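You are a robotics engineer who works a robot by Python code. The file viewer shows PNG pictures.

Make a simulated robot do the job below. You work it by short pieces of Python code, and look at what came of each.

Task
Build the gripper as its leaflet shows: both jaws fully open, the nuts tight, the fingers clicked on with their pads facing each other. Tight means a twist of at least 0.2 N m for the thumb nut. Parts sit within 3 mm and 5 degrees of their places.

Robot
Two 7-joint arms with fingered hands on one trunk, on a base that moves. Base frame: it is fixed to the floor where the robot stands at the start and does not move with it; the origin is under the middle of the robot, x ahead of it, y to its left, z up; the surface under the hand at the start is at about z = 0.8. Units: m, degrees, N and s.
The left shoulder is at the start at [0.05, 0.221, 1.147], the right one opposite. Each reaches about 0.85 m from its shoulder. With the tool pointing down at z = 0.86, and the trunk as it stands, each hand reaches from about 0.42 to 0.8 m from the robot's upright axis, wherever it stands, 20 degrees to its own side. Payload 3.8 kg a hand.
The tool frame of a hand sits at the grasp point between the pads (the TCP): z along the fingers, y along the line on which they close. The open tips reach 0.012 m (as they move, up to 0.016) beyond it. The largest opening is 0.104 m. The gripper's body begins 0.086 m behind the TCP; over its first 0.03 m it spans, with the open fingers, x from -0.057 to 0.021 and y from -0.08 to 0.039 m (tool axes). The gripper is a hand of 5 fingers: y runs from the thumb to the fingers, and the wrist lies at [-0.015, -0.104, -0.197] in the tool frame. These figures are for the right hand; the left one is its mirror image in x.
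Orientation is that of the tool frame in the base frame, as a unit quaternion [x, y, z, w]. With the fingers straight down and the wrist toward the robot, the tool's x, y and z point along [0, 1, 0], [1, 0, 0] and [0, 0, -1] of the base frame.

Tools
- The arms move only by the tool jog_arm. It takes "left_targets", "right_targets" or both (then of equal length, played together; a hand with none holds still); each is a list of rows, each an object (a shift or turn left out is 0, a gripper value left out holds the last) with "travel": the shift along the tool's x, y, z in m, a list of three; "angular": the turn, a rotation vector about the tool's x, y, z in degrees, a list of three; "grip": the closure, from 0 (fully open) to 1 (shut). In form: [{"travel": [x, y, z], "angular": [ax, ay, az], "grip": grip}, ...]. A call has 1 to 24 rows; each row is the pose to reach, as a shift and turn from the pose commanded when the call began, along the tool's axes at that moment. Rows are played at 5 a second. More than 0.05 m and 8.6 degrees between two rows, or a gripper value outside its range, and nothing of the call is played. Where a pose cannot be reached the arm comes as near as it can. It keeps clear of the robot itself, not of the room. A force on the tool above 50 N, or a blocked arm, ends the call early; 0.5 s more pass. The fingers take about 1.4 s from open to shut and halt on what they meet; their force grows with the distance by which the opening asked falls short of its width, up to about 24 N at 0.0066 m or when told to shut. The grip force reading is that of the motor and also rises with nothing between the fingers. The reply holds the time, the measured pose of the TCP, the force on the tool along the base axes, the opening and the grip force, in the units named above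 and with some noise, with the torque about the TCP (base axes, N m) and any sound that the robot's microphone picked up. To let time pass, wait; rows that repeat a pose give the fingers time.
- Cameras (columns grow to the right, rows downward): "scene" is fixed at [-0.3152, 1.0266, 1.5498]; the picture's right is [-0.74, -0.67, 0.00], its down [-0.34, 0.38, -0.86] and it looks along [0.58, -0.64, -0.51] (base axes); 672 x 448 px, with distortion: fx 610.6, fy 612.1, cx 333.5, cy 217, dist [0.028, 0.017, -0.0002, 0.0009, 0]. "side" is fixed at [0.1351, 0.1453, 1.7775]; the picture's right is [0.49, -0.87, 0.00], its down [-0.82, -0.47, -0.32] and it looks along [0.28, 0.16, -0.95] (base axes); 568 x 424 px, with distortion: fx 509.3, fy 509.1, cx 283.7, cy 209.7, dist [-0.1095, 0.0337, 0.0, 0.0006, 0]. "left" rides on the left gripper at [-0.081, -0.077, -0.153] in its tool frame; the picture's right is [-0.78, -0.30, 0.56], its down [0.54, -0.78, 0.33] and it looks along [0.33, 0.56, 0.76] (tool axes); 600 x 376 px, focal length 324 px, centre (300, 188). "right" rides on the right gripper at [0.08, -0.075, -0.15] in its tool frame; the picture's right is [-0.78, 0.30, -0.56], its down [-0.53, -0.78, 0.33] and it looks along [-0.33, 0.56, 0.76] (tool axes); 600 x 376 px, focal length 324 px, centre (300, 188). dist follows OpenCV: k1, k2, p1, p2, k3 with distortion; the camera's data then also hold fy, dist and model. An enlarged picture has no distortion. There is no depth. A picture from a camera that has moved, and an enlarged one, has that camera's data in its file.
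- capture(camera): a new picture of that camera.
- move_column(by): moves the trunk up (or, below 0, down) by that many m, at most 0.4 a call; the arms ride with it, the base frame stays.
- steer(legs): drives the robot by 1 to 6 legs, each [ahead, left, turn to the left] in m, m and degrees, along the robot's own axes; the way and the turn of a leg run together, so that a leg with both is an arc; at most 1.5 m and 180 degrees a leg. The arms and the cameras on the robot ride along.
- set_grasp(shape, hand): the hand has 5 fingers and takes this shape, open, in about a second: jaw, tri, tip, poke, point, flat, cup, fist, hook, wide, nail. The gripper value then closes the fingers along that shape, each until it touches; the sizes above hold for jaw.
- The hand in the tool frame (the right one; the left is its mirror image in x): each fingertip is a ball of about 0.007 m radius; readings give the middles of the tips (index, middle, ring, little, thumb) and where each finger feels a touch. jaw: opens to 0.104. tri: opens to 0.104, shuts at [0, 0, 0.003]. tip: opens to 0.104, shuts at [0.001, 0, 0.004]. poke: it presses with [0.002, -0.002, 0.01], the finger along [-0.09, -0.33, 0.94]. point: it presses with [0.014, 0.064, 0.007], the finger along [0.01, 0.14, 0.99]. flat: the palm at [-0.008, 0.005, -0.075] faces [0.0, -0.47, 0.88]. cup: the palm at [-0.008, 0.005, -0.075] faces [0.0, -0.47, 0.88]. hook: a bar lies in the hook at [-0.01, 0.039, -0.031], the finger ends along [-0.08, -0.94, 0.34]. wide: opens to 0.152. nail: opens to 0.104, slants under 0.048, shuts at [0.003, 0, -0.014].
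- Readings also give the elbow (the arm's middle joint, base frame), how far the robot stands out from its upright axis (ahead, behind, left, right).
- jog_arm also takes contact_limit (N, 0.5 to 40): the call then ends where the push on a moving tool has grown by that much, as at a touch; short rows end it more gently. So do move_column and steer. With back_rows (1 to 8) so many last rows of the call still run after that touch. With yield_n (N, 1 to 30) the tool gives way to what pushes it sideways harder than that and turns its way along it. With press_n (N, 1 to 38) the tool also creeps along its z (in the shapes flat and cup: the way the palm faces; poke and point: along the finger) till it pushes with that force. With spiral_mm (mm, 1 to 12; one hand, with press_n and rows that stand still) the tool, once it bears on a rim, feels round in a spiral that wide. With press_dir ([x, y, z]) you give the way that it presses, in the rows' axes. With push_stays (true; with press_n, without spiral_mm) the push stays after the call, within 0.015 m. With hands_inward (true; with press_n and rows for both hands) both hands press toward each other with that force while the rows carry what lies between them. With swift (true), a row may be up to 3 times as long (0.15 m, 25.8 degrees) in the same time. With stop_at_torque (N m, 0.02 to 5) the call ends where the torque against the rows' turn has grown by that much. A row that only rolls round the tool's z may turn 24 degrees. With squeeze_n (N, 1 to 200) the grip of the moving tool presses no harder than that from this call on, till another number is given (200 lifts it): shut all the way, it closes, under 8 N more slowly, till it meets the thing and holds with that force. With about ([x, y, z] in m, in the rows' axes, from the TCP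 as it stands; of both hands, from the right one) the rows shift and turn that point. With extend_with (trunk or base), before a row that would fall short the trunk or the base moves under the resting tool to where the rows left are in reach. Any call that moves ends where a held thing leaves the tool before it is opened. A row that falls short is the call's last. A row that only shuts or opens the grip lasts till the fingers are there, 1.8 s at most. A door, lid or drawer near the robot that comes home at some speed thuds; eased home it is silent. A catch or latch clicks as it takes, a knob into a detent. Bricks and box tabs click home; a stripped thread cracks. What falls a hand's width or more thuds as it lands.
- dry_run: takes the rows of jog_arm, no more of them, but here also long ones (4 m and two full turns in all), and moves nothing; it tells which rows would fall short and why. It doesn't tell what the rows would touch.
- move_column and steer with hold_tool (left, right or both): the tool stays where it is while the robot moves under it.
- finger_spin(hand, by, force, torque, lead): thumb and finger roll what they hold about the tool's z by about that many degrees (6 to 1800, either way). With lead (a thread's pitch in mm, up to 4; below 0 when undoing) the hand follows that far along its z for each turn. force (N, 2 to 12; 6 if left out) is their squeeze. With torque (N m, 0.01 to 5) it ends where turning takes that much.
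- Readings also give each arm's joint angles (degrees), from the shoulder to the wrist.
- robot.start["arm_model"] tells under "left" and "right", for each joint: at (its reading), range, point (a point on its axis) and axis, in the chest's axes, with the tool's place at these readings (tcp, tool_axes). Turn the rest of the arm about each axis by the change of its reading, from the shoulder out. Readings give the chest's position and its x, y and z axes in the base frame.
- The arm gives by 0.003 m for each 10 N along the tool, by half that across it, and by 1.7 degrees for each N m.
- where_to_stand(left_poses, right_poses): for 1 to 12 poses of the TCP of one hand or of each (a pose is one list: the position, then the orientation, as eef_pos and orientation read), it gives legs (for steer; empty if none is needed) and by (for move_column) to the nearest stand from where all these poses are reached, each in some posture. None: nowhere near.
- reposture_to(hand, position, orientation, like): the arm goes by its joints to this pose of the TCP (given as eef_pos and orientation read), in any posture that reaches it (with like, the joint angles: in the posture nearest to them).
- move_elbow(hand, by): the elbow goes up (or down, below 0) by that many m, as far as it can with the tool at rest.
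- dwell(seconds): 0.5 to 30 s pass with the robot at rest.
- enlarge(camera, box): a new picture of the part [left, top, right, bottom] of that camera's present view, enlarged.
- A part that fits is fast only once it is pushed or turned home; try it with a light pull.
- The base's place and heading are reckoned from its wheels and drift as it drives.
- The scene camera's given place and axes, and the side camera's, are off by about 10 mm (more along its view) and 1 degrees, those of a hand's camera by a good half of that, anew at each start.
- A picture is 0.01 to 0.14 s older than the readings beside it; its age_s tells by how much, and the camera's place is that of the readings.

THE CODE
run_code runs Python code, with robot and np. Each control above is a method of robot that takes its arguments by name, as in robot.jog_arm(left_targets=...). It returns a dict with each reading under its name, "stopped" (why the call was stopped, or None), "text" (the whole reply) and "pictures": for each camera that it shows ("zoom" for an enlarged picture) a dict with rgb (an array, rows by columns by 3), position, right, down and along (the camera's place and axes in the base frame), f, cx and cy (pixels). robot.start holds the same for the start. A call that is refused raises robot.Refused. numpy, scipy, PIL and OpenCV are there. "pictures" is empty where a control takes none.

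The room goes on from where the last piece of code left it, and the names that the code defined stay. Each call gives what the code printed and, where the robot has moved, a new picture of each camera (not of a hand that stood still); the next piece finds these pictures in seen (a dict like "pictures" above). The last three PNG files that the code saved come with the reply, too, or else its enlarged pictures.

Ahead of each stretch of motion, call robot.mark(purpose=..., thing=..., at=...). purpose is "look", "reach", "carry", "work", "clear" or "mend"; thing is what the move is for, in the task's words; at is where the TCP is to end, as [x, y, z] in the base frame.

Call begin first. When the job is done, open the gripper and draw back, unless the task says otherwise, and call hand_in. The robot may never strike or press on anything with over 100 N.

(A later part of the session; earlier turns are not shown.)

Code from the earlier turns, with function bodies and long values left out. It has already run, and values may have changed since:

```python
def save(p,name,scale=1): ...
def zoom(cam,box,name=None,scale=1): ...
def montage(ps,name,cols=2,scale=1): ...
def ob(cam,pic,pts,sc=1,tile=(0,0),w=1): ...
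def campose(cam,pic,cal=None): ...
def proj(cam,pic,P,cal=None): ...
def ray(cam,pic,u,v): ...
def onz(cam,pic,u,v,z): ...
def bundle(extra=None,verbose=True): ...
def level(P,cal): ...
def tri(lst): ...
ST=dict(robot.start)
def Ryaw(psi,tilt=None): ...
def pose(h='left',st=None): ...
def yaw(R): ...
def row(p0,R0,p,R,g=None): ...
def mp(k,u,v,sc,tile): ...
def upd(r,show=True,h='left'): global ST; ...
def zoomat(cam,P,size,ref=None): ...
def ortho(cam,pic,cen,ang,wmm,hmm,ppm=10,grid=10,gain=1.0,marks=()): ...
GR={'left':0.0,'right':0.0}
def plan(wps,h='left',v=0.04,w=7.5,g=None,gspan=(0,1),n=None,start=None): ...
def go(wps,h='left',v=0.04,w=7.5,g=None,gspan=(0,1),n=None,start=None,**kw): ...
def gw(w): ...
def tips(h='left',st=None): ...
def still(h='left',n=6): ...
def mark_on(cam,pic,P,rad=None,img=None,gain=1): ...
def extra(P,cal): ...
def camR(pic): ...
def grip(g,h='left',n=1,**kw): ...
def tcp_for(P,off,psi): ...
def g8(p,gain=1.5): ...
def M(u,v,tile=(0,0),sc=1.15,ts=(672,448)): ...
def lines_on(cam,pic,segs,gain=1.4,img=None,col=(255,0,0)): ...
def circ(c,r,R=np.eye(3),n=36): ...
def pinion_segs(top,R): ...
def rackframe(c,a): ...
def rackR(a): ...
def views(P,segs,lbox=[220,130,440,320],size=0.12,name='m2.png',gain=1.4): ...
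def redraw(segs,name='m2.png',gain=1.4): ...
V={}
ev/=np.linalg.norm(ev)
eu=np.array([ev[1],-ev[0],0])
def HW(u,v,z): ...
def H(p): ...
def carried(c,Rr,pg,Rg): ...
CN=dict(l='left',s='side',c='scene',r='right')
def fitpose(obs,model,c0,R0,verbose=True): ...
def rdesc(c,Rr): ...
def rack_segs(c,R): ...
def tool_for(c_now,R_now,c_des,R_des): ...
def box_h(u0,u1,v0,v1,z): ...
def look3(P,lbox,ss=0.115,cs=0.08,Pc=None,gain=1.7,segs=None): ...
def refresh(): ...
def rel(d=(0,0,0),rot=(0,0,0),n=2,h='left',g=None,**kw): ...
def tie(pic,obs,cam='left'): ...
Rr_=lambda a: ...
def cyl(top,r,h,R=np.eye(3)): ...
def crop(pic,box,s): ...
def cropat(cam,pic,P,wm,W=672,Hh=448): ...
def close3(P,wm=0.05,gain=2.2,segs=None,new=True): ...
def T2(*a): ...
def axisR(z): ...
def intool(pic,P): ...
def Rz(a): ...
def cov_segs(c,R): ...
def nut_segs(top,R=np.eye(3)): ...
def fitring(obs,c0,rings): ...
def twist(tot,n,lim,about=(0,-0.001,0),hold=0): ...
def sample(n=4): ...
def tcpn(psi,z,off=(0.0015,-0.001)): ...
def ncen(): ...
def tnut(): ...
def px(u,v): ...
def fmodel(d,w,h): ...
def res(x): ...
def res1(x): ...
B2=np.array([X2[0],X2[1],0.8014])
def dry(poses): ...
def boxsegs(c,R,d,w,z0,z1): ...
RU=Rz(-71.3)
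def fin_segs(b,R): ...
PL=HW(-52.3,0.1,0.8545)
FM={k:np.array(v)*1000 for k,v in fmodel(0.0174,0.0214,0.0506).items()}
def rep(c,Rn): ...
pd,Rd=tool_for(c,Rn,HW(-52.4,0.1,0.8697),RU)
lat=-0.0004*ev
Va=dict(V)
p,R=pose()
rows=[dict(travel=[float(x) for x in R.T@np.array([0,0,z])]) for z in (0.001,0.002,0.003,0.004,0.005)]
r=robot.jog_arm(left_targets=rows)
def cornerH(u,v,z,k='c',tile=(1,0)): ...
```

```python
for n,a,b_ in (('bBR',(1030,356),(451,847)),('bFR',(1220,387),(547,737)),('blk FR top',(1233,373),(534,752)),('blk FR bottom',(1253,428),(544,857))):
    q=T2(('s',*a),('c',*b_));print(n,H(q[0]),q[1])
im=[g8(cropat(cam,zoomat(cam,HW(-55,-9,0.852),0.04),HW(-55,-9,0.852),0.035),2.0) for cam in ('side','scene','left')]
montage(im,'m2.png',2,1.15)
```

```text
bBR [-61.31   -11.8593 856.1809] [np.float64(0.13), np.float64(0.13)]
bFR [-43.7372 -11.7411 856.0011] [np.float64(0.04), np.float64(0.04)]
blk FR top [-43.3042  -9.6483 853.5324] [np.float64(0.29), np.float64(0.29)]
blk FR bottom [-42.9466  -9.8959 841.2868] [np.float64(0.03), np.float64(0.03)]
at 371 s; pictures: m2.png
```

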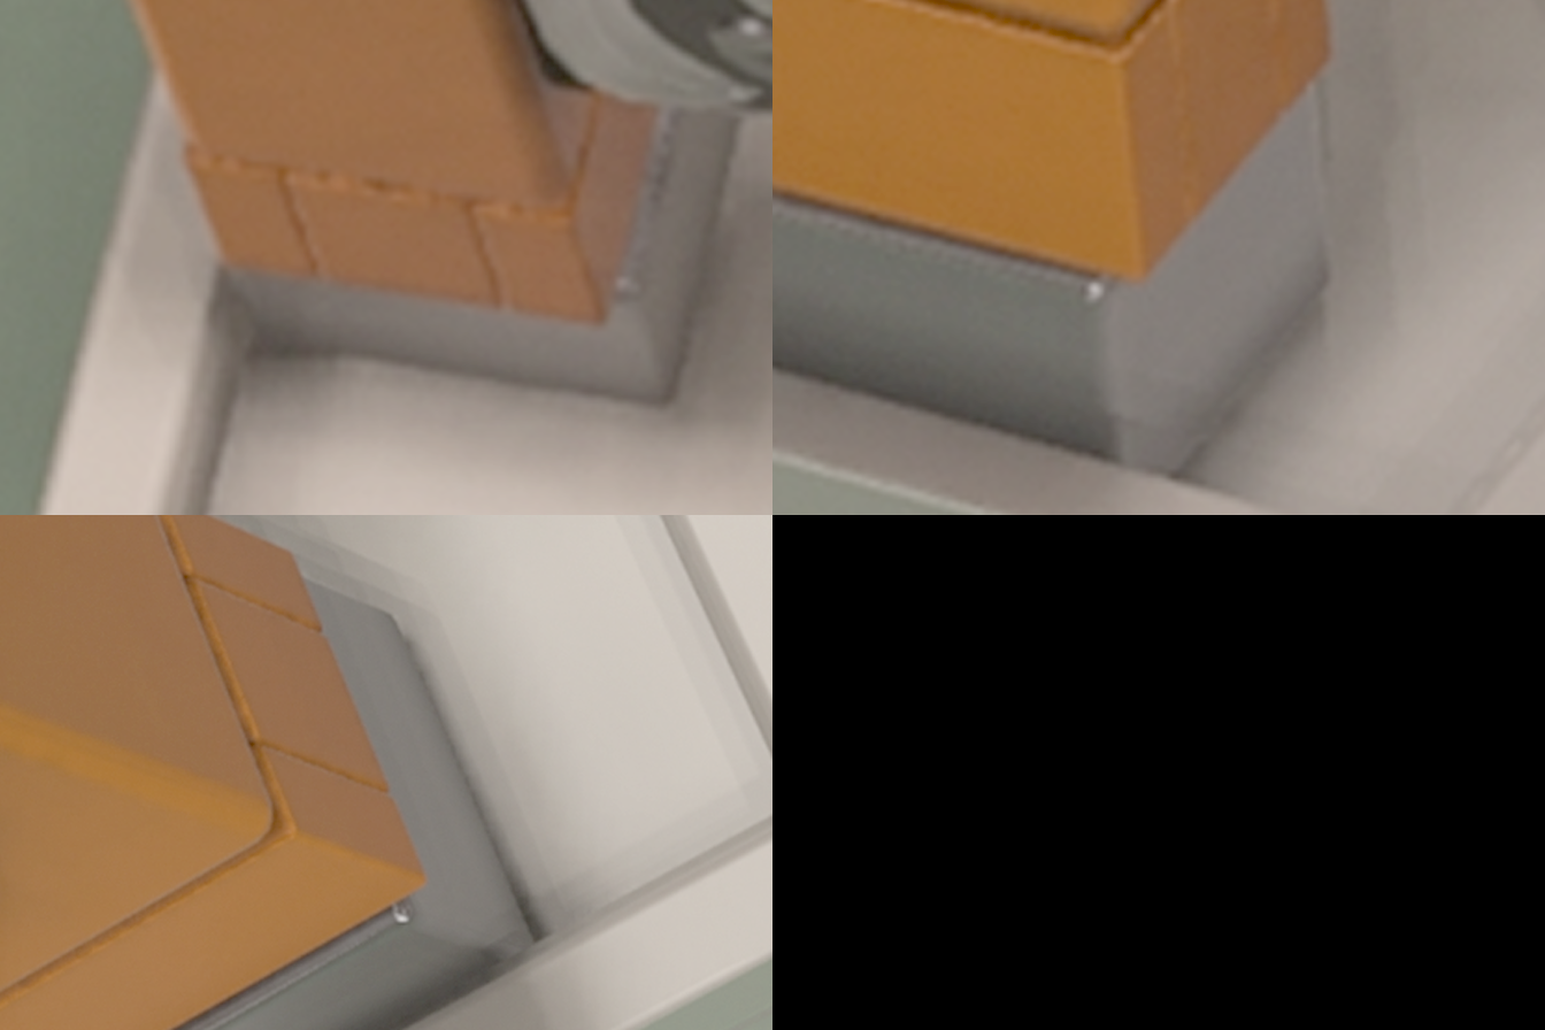

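```python
robot.mark(purpose='clear',thing='first orange finger',at=[0.398,0.456,0.93])
rows=[dict(travel=[0,0,0.0007],grip=gw(0.026)),dict(travel=[0,0,0.0007],grip=gw(0.036))]
r=robot.jog_arm(left_targets=rows);GR['left']=gw(0.036);upd(r);print(ST['left_fingertips'])
n2v=Rz(183.5)[:,0];G2=B2+0.002*n2v;G2[2]=0.8425
if ST['left_width']>0.031:
    p,R=pose()
    robot.mark(purpose='reach',thing='second orange finger',at=[float(x) for x in G2])
    wps=[(p+[0,0,0.018],-71.3),(p+[0.001,-0.003,0.037],-70),(HW(30,12,0.942),-48),(HW(165,43,0.905),-3),(np.array([G2[0],G2[1],0.870]),3.5)]
    go(wps,g=gw(0.038),v=0.032,w=7)
print(G2,ST['left_fingertips'])
views(B2+[0,0,0.04],fin_segs(B2,Rz(183.5)),lbox=[220,150,440,340],size=0.09)
```

```text
t 372.9 stop: None | p [0.3976 0.4558 0.8988] yaw -71.1 tilt [ 0.0243 -0.0243] | F [0.3, 0.0, -0.1] T [0.02, 0.0, 0.01] | w 0.0321 g 0.0
   > left joints allow a turn about the tool's z of: [110.0, -220.0]
[[-0.0092, 0.0253, 0.004], [0.0076, 0.0238, 0.0043], [0.0257, -0.0071, -0.0562], [0.0361, -0.0079, -0.0624], [-0.0008, -0.0249, 0.0036]]
t 376.1 stop: None | p [0.5179 0.2433 0.8684] yaw 3.2 tilt [-0.0042 -0.0015] | F [0.6, 0.1, 0.5] T [0.03, 0.02, 0.0] | w 0.0339 g 0.0
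   > left joints allow a turn about the tool's z of: [210.0, -120.0]
[0.5179 0.2427 0.8425] [[-0.0091, 0.0263, 0.0041], [0.0078, 0.0248, 0.0041], [0.0257, -0.0071, -0.0562], [0.0361, -0.0079, -0.0624], [0.0002, -0.0254, 0.0041]]
at 376 s; pictures: scene, left, side, m2.png
```

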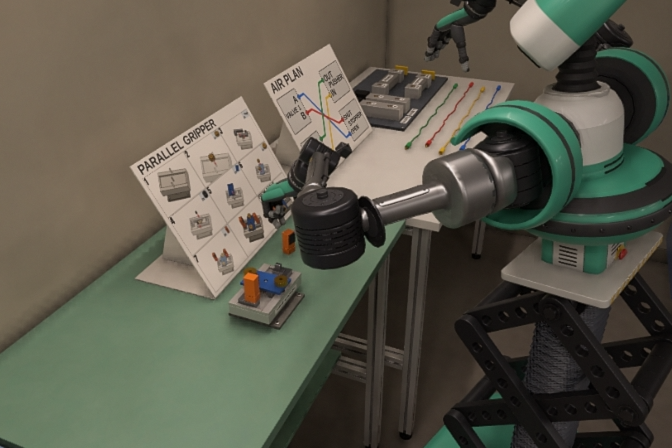

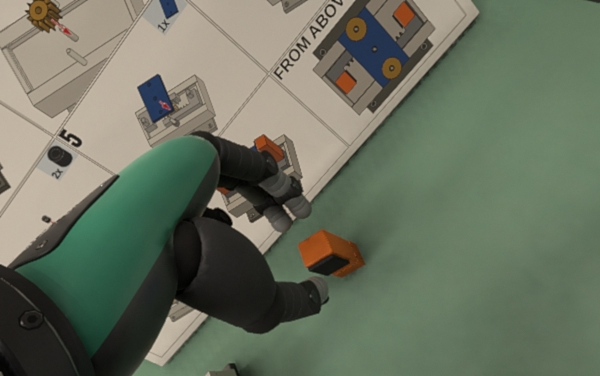

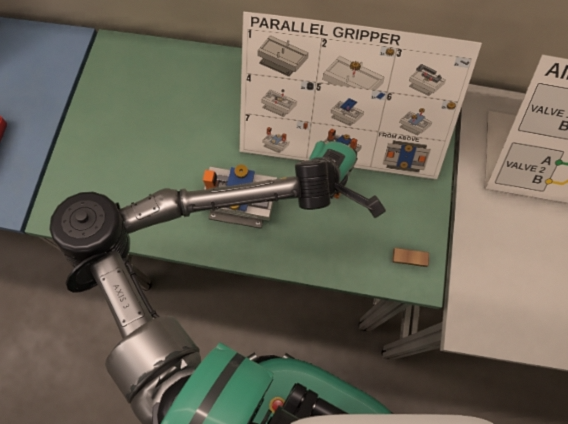

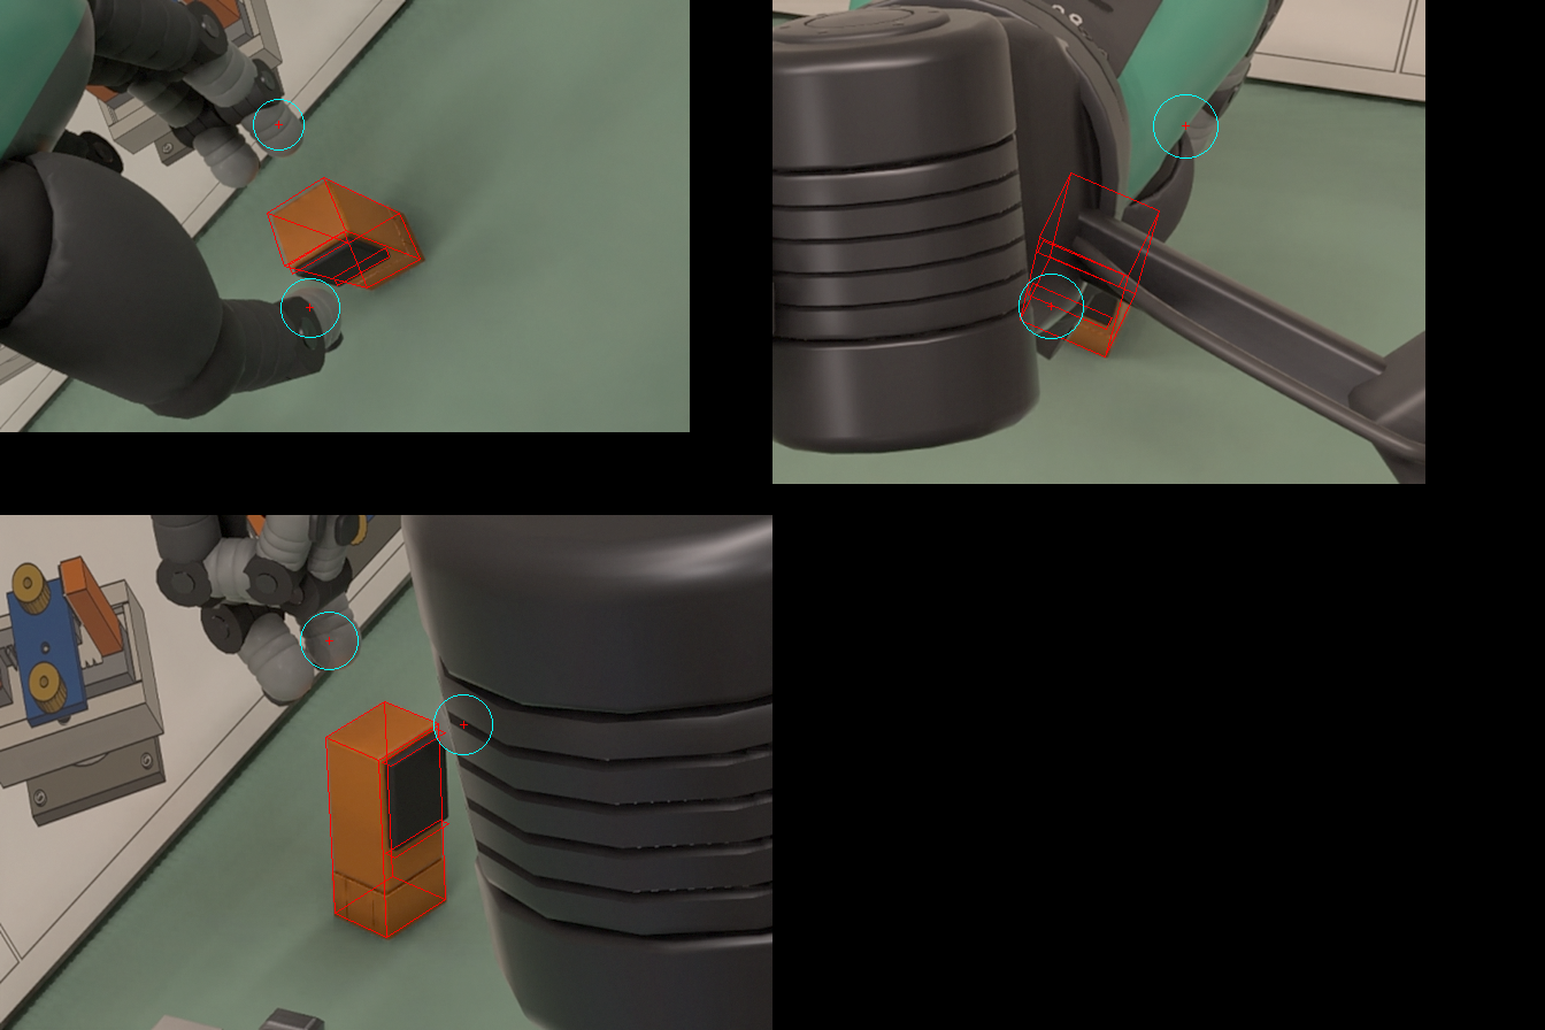

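```python
go([(G2,3.5)],n=4,g=gw(0.032))
p,R=pose();q=R.T@(B2+0.0015*n2v+[0,0,0.0506]-p);print('part in tool',q)
if abs(q[0])<0.003 and abs(q[1])<0.004:
    t=[float(q[0]),float(q[1]-0.0005),0.0]
    rows=[dict(travel=t,grip=0.76)]+[dict(travel=t,grip=1.0)]*3
    r=robot.jog_arm(left_targets=rows,squeeze_n=14);GR['left']=1;upd(r);print(ST['left_fingertips'])
PG2=pose()
views(B2+[0,0,0.04],fin_segs(B2,Rz(183.5)),lbox=[240,170,400,320],size=0.06,gain=1.8)
```

```text
t 377.1 stop: None | p [0.5178 0.2419 0.8434] yaw 3.6 tilt [0.0013 0.0043] | F [0.2, 0.8, 0.8] T [-0.01, 0.01, 0.01] | w 0.0309 g 0.1
   > left joints allow a turn about the tool's z of: [210.0, -120.0]
part in tool [ 0.0008  0.0006 -0.0086]
t 378.7 stop: None | p [0.5192 0.2434 0.8434] yaw 3.6 tilt [0.0013 0.0043] | F [0.4, -0.1, 0.0] T [0.0, 0.0, 0.04] | w 0.0208 g 13.9
   > left_touch: [[-0.0092, 0.0116, 0.0037], [0.0081, 0.0115, 0.0026], -, -, [-0.0004, -0.0094, 0.0021]]
   > left joints allow a turn about the tool's z of: [210.0, -120.0]
[[-0.009, 0.0173, 0.0039], [0.008, 0.0172, 0.0036], [0.0247, -0.0067, -0.0624], [0.0355, -0.0064, -0.0682], [0.0004, -0.014, 0.0018]]
at 379 s; pictures: scene, left, side, m2.png
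```

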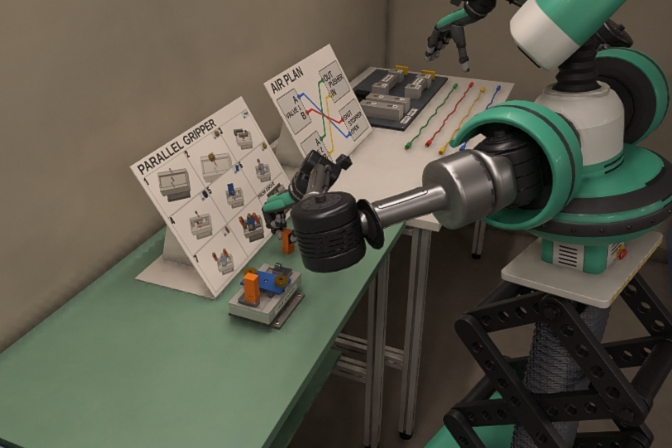

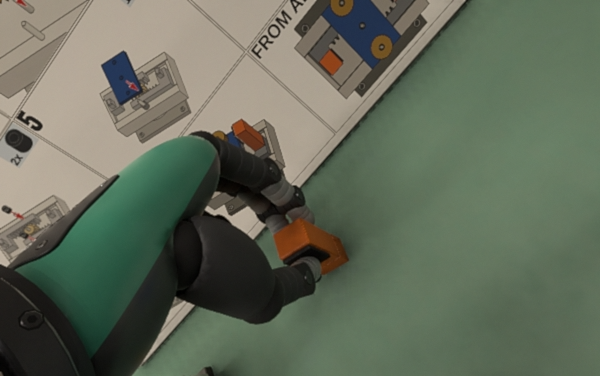

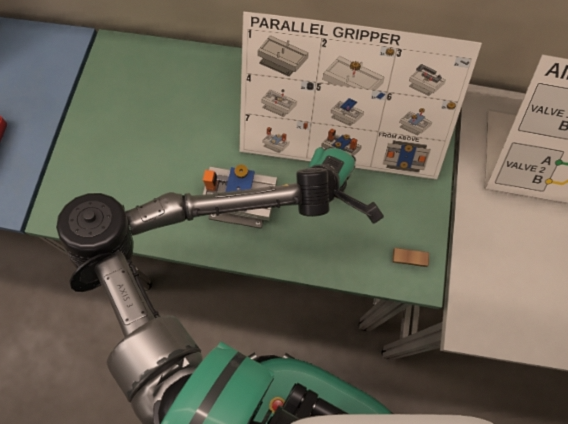

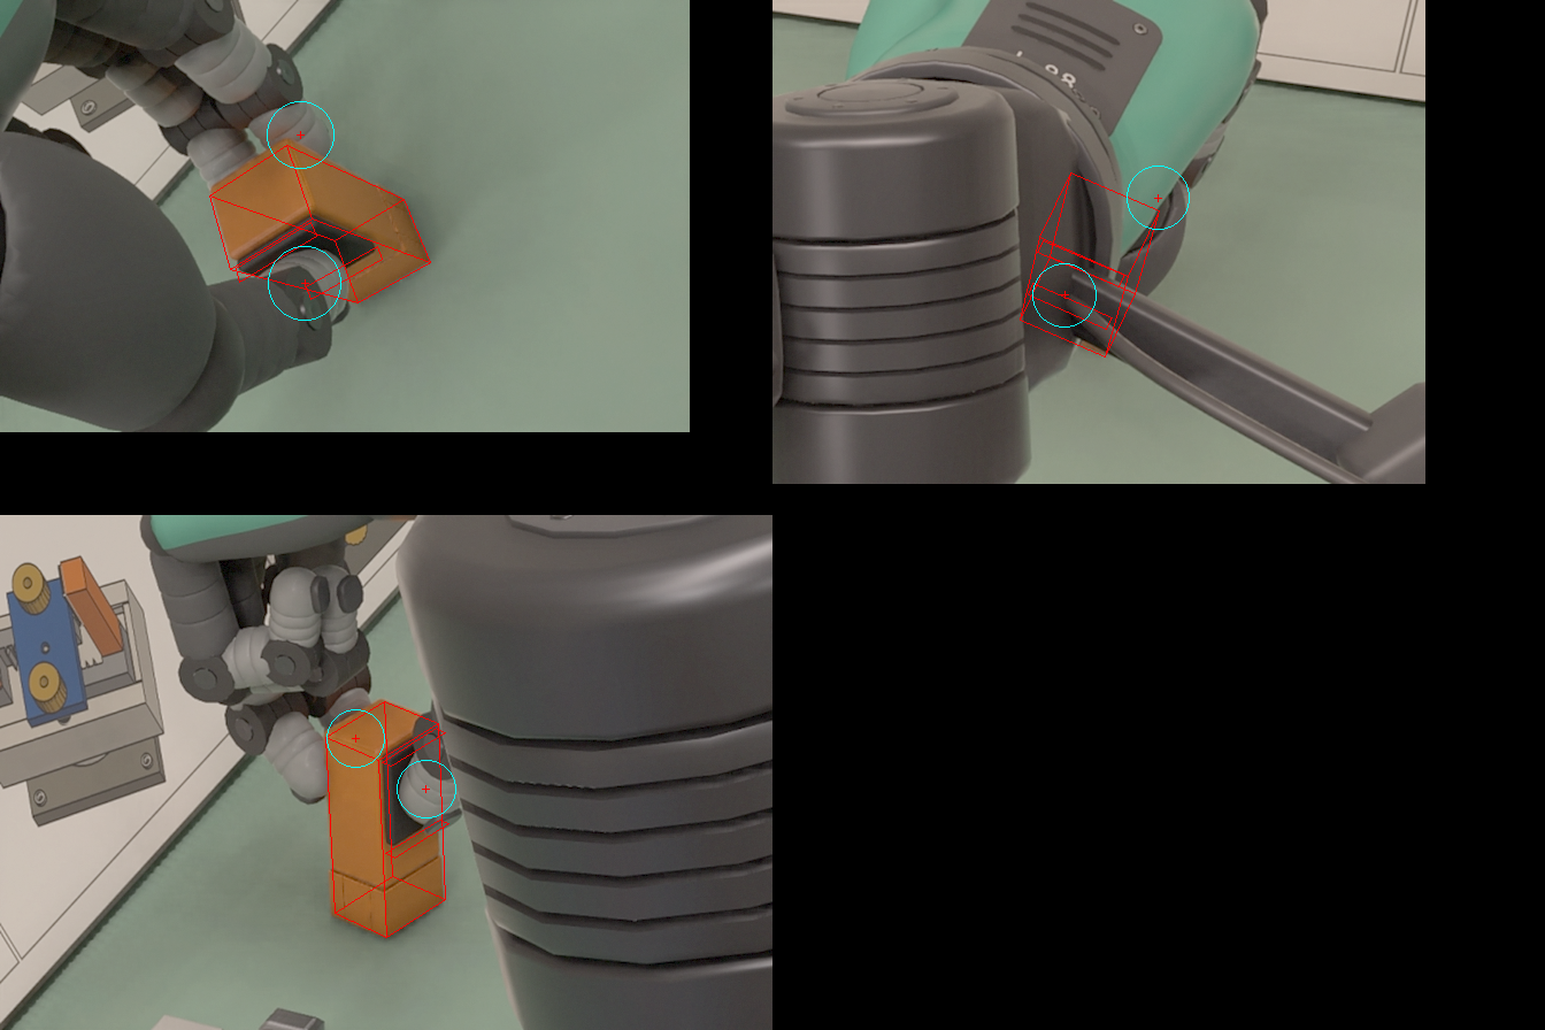

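```python
pg,Rg=PG2
PR=HW(52.5,0.6,0.8560)
h1=H(np.array([0.3986,0.4557,0.9103]));print(h1)
tgt=HW(h1[0]+104.8-3.0,h1[1]+0.3,0.9103+0.0018+0.0025)
robot.mark(purpose='carry',thing='second orange finger',at=[float(tgt[0]),float(tgt[1]),0.898])
wps=[(np.array([pg[0]-0.001,pg[1]+0.002,0.885]),0),(HW(140,30,0.925),-25),(HW(66,4,0.928),-63),(tgt,Rd)]
go(wps,v=0.03,w=7)
print(tgt,ST['left_fingertips'],ST['left_joint angles'])
b,Rb=carried(B2,Rz(183.5),pg,Rg);print(H(b))
close3(PR+[0,0,0.030],wm=0.115,gain=1.8)
```

```text
[-51.4259   1.2936 910.3   ]
t 381.9 stop: None | p [0.4311 0.3579 0.9142] yaw -71.4 tilt [ 0.0233 -0.0306] | F [0.0, 0.7, -0.1] T [-0.01, 0.01, -0.01] | w 0.0206 g 14.1
   > left_touch: [[-0.0088, 0.0117, 0.0041], [0.0084, 0.012, 0.0022], -, -, [-0.0004, -0.009, 0.002]]
   > left joints allow a turn about the tool's z of: [130.0, -200.0]
[0.4315 0.3594 0.9146] [[-0.0075, 0.0176, 0.0039], [0.008, 0.0172, 0.0036], [0.0248, -0.0053, -0.0661], [0.0372, -0.0063, -0.0696], [0.0004, -0.014, 0.0018]] [80.7, 89.9, -77.6, 102.9, 124.1, -65.9, -67.9]
[ 53.74     0.4858 872.2446]
at 382 s; pictures: scene, left, side, m2.png
```

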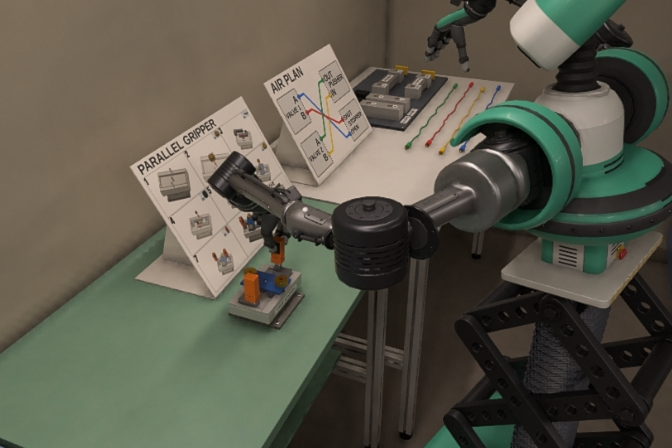

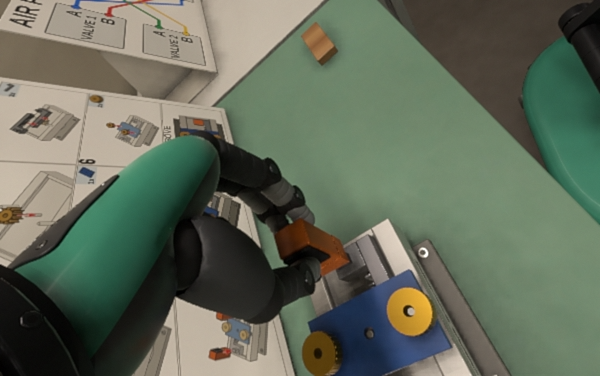

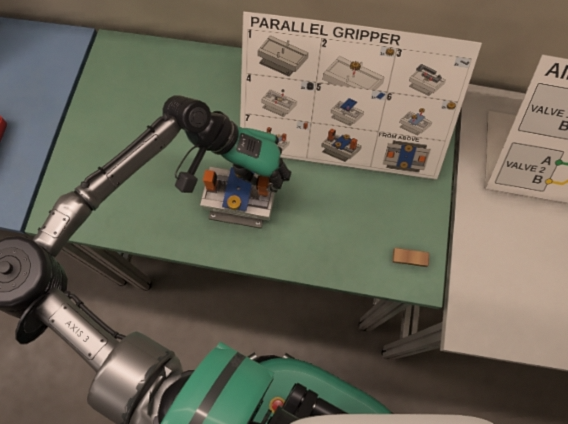

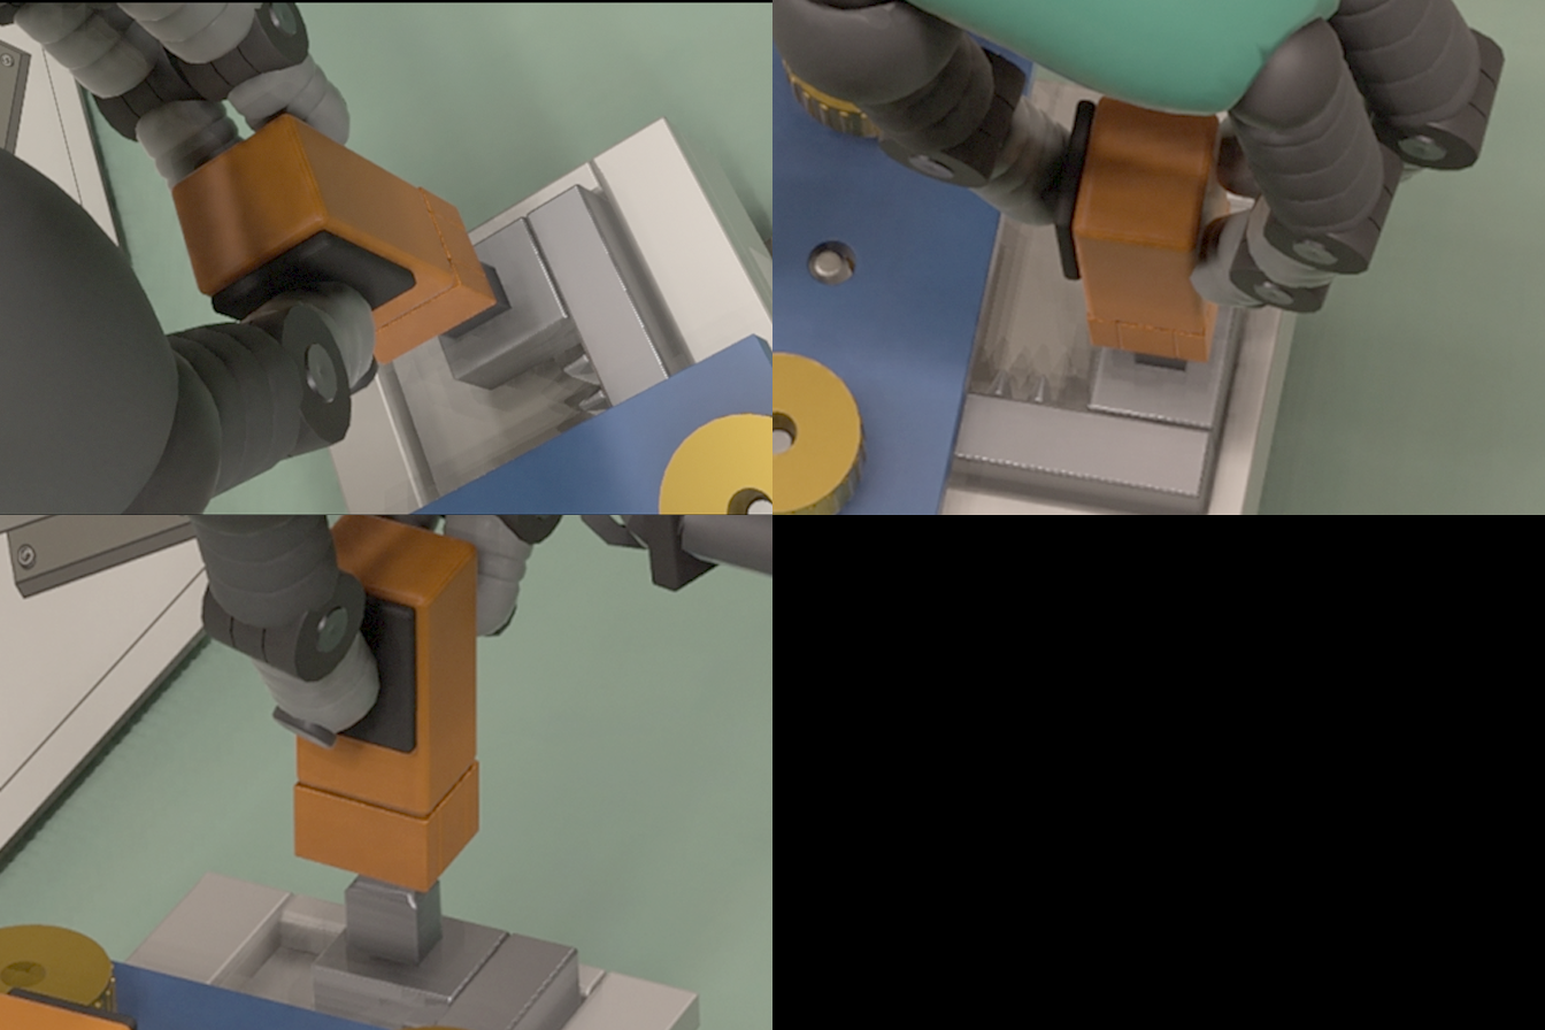

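```python
obs=[('s','bFL',1090,343),('s','bBL',1208,362),('s','tFL',1073,231),('s','tBL',1196,252),('s','tFR',1100,96),('s','tBR',1220,116),
('c','bFR',295,855),('c','bFL',429,892),('c','bBL',479,829),('c','tFL',425,603),('c','tBL',476,545)]
c,Rn=fitpose(obs,FM,b,Rb)[:2];rep(c,Rn)
for n,a,b_ in (('peg FL',(1135,364),(420,962)),('peg BL',(1186,372),(441,934))):
    q=T2(('s',*a),('c',*b_));print(n,H(q[0]),q[1])
redraw(fin_segs(c,Rn)[:6]+boxsegs(HW(52.5,0.6,0.8545),RU,0.0076,0.0116,0,0.013),gain=1.8)
```

```text
res [ 0.3  0.1 -0.4 -0.1  0.2  0.1 -0.3 -0.2  0.1 -0.3 -0.1 -0.5  0.3 -0.  -0.3 -0.1 -0.   0.2  0.2  0.2  0.5  0. ]
bottom [ 52.3048   0.8165 873.6354] yaw err 109.63078385633924 tilt u,v [ 0.2284 -2.5997]
peg FL [ 48.8341  -5.5252 855.9014] [np.float64(0.15), np.float64(0.15)]
peg BL [ 56.7271  -5.1614 855.7398] [np.float64(0.33), np.float64(0.33)]
at 382 s; pictures: m2.png
```

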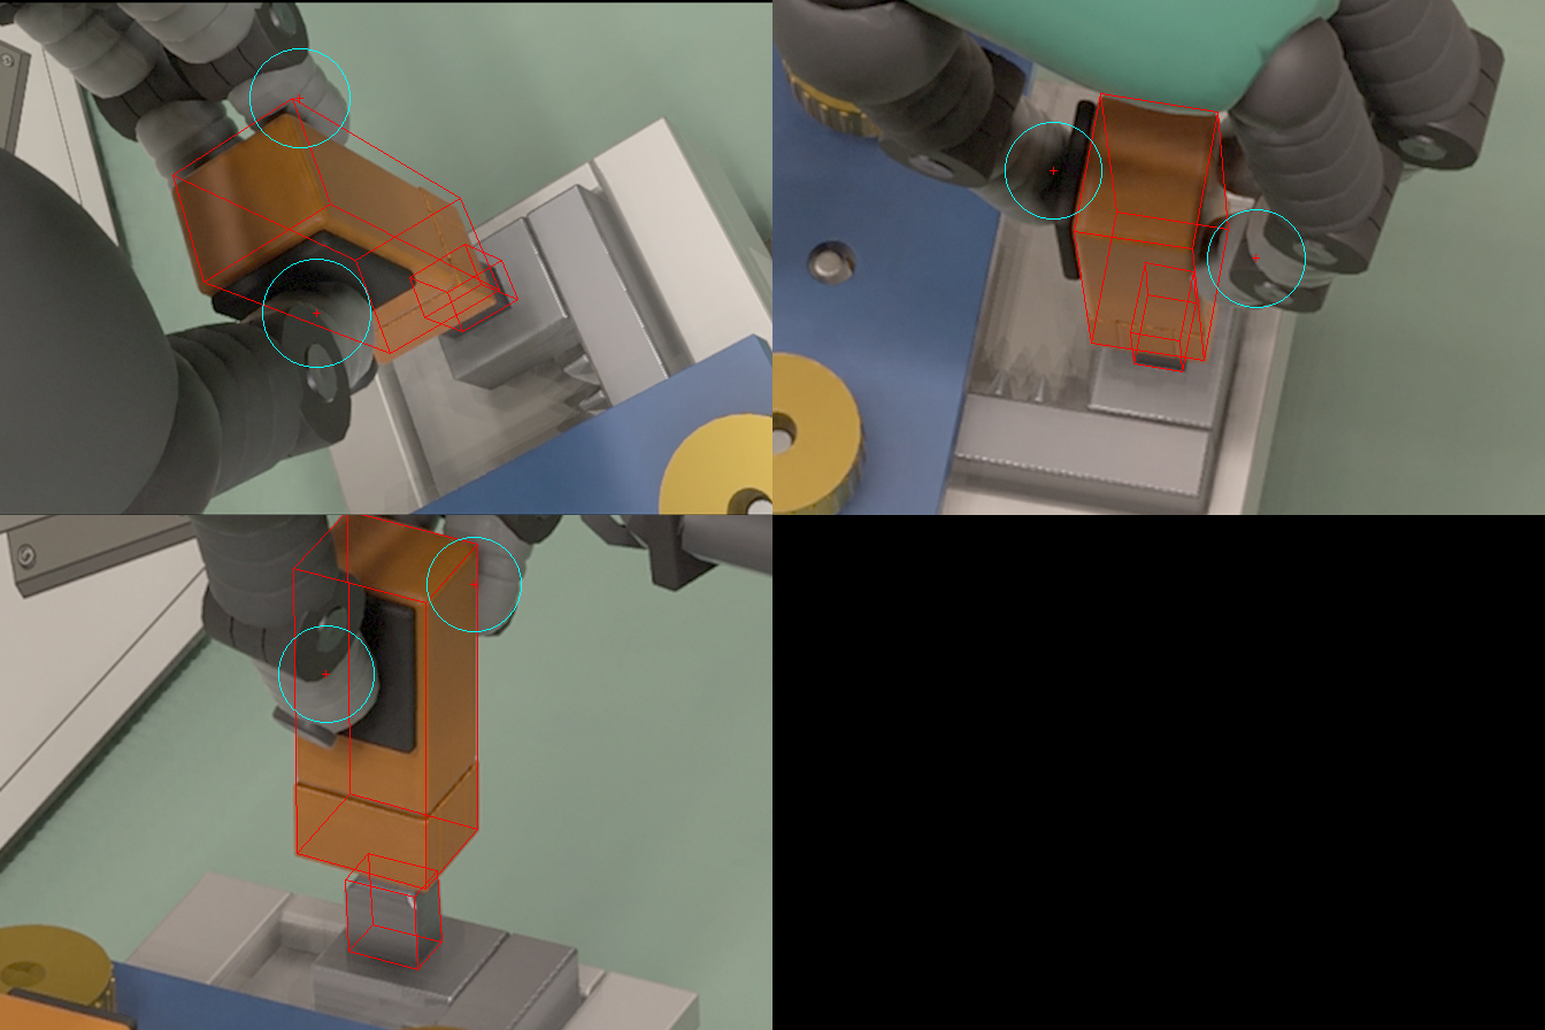

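```python
RU2=Rz(108.7)
pd2,Rd2=tool_for(c,Rn,HW(52.8,0.45,0.8702),RU2)
go([(pd2,Rd2)],n=2)
close3(PR+[0,0,0.030],wm=0.115,gain=1.8,segs=fin_segs(HW(52.75,0.5,0.8702),RU2)[:6])
```

```text
t 382.6 stop: None | p [0.4326 0.36   0.9114] yaw -72.4 tilt [-0.0127 -0.0485] | F [0.0, 0.2, -0.3] T [-0.04, 0.03, 0.02] | w 0.0206 g 14.2
   > left_touch: [[-0.0084, 0.0123, 0.0039], [0.0079, 0.0126, 0.0023], -, -, [0.0, -0.0089, 0.0021]]
   > left joints allow a turn about the tool's z of: [130.0, -210.0]
at 383 s; pictures: scene, side, m2.png
```

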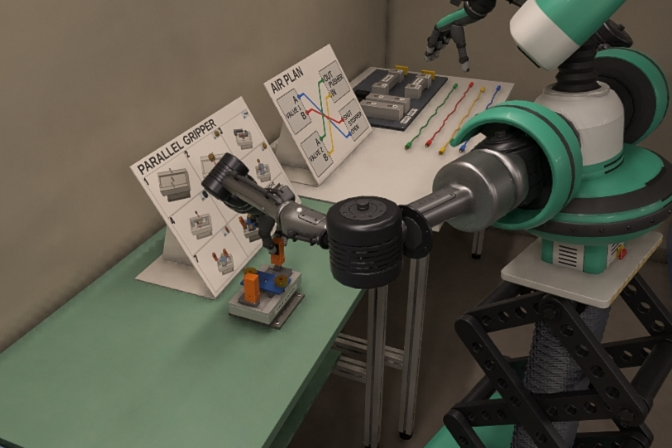

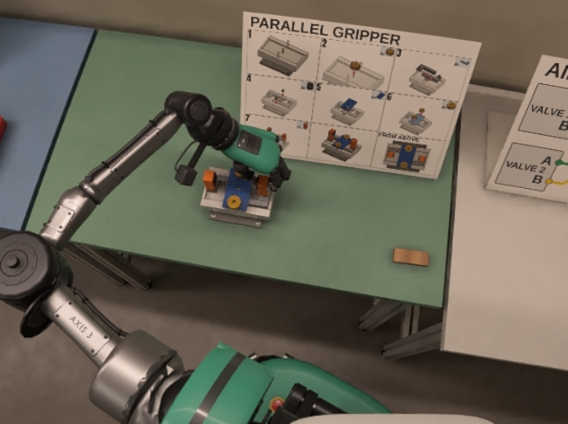

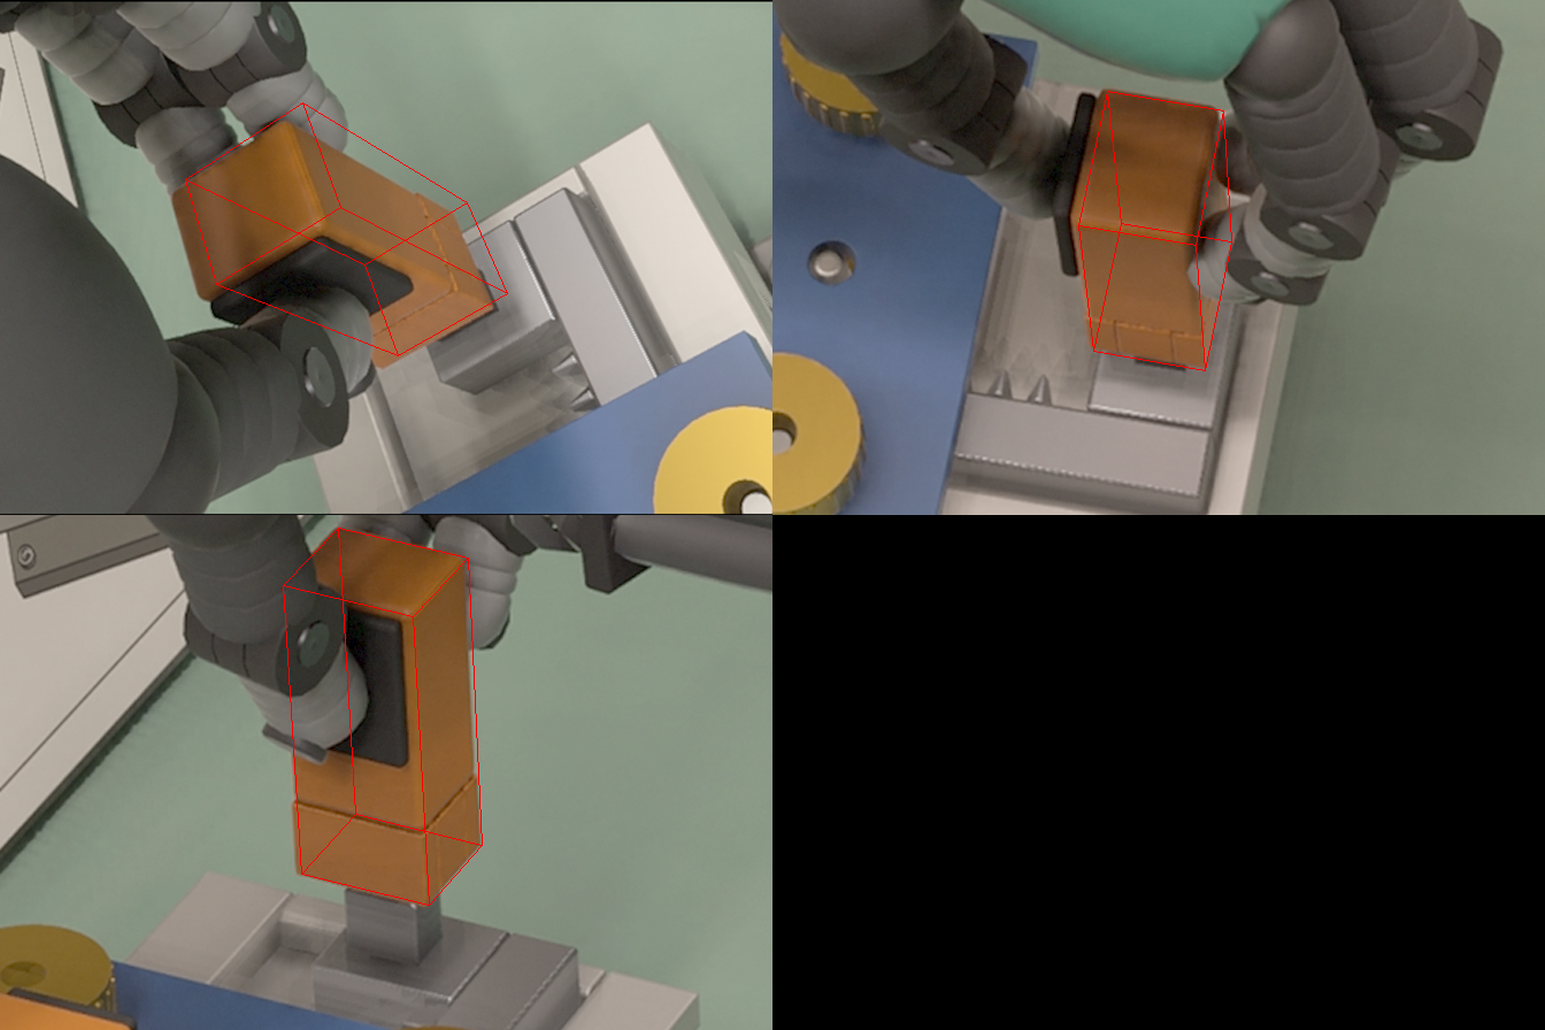

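```python
robot.mark(purpose='work',thing='second orange finger',at=[0.4326,0.3596,0.897])
p,R=pose()
lat=0.0005*eu
rows=[dict(travel=[float(x) for x in R.T@(lat+np.array([0,0,-z]))]) for z in (0.001,0.0025,0.004,0.006,0.008,0.010,0.012,0.014,0.0155,0.017,0.018)]
r=robot.jog_arm(left_targets=rows,contact_limit=7);upd(r)
close3(PR+[0,0,0.024],wm=0.115,gain=1.8,segs=fin_segs(HW(52.75,0.5,0.856),RU2)[:6])
```

```text
t 385.0 stop: None | p [0.4322 0.3588 0.8954] yaw -72.4 tilt [-0.0111 -0.0462] | F [1.2, 1.1, 5.0] T [-0.01, -0.01, 0.04] | w 0.0205 g 14.3
   > left_touch: [[-0.0091, 0.0117, 0.0031], [0.0092, 0.0123, 0.0027], -, -, [-0.0001, -0.009, 0.0014]]
   > left joints allow a turn about the tool's z of: [130.0, -200.0]
   > heard: snap
at 385 s; pictures: scene, left, side, m2.png
```

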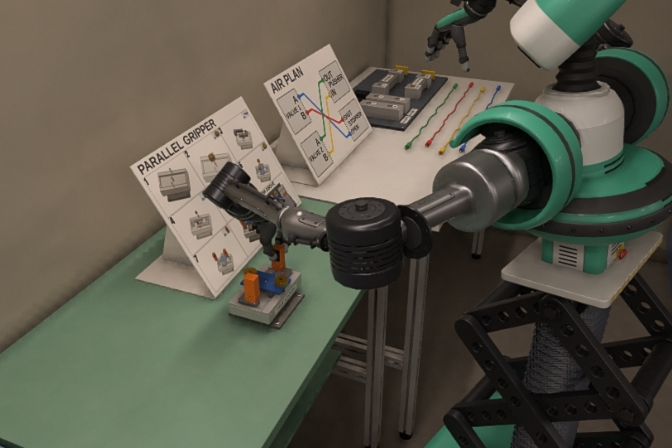

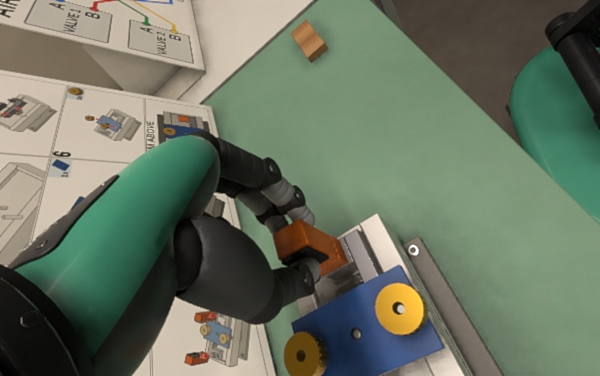

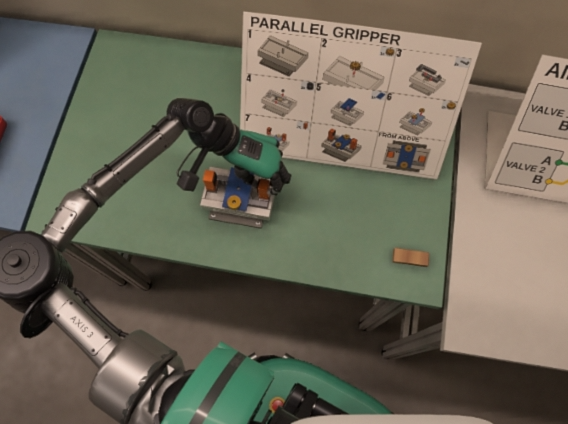

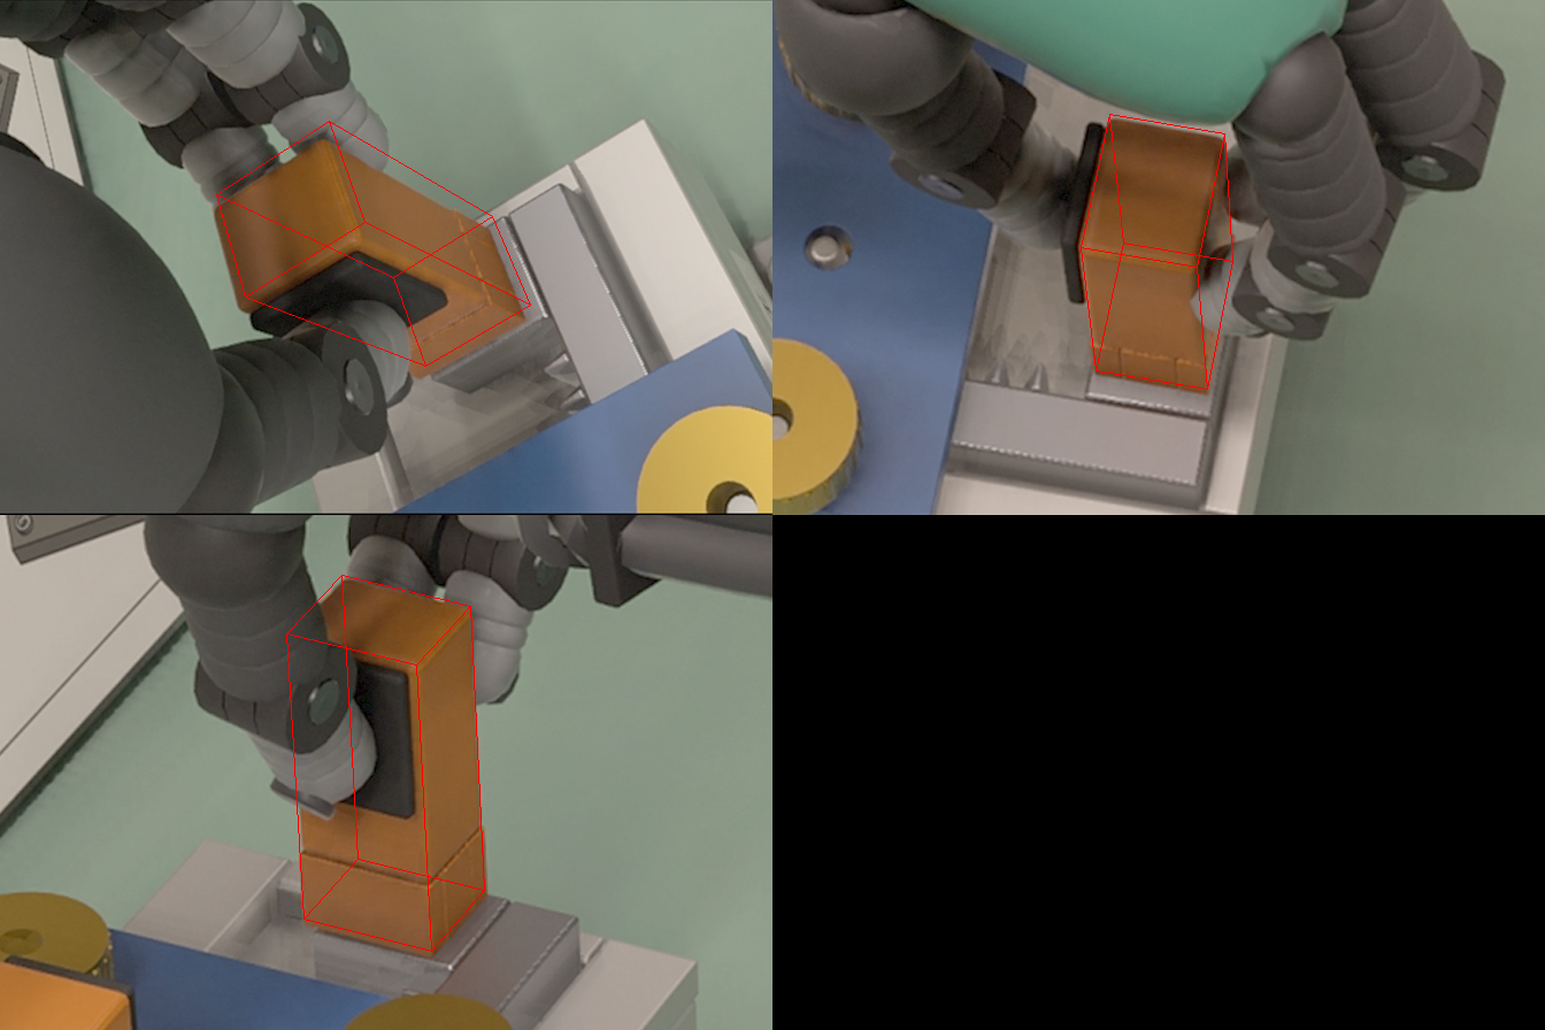

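```python
close3(PR+[0,0,0.008],wm=0.07,gain=1.8);Va=dict(V)
r=rel((0,0,0.005),n=4)
close3(PR+[0,0,0.008],wm=0.07,gain=1.8)
montage([g8(Va['c'],1.9),g8(V['c'],1.9),g8(Va['s'],1.9),g8(V['s'],1.9)],'m2.png',2,1.15)
```

```text
t 386.3 stop: None | p [0.4312 0.3594 0.8972] yaw -72.4 tilt [-0.015  -0.0468] | F [-0.6, 1.0, -3.4] T [0.0, -0.02, -0.03] | w 0.0207 g 13.9
   > left_touch: [[-0.0096, 0.0122, 0.0034], [0.0093, 0.0122, 0.0032], -, -, [0.0, -0.0089, 0.0015]]
   > left joints allow a turn about the tool's z of: [130.0, -210.0]
at 386 s; pictures: scene, side, m2.png
```

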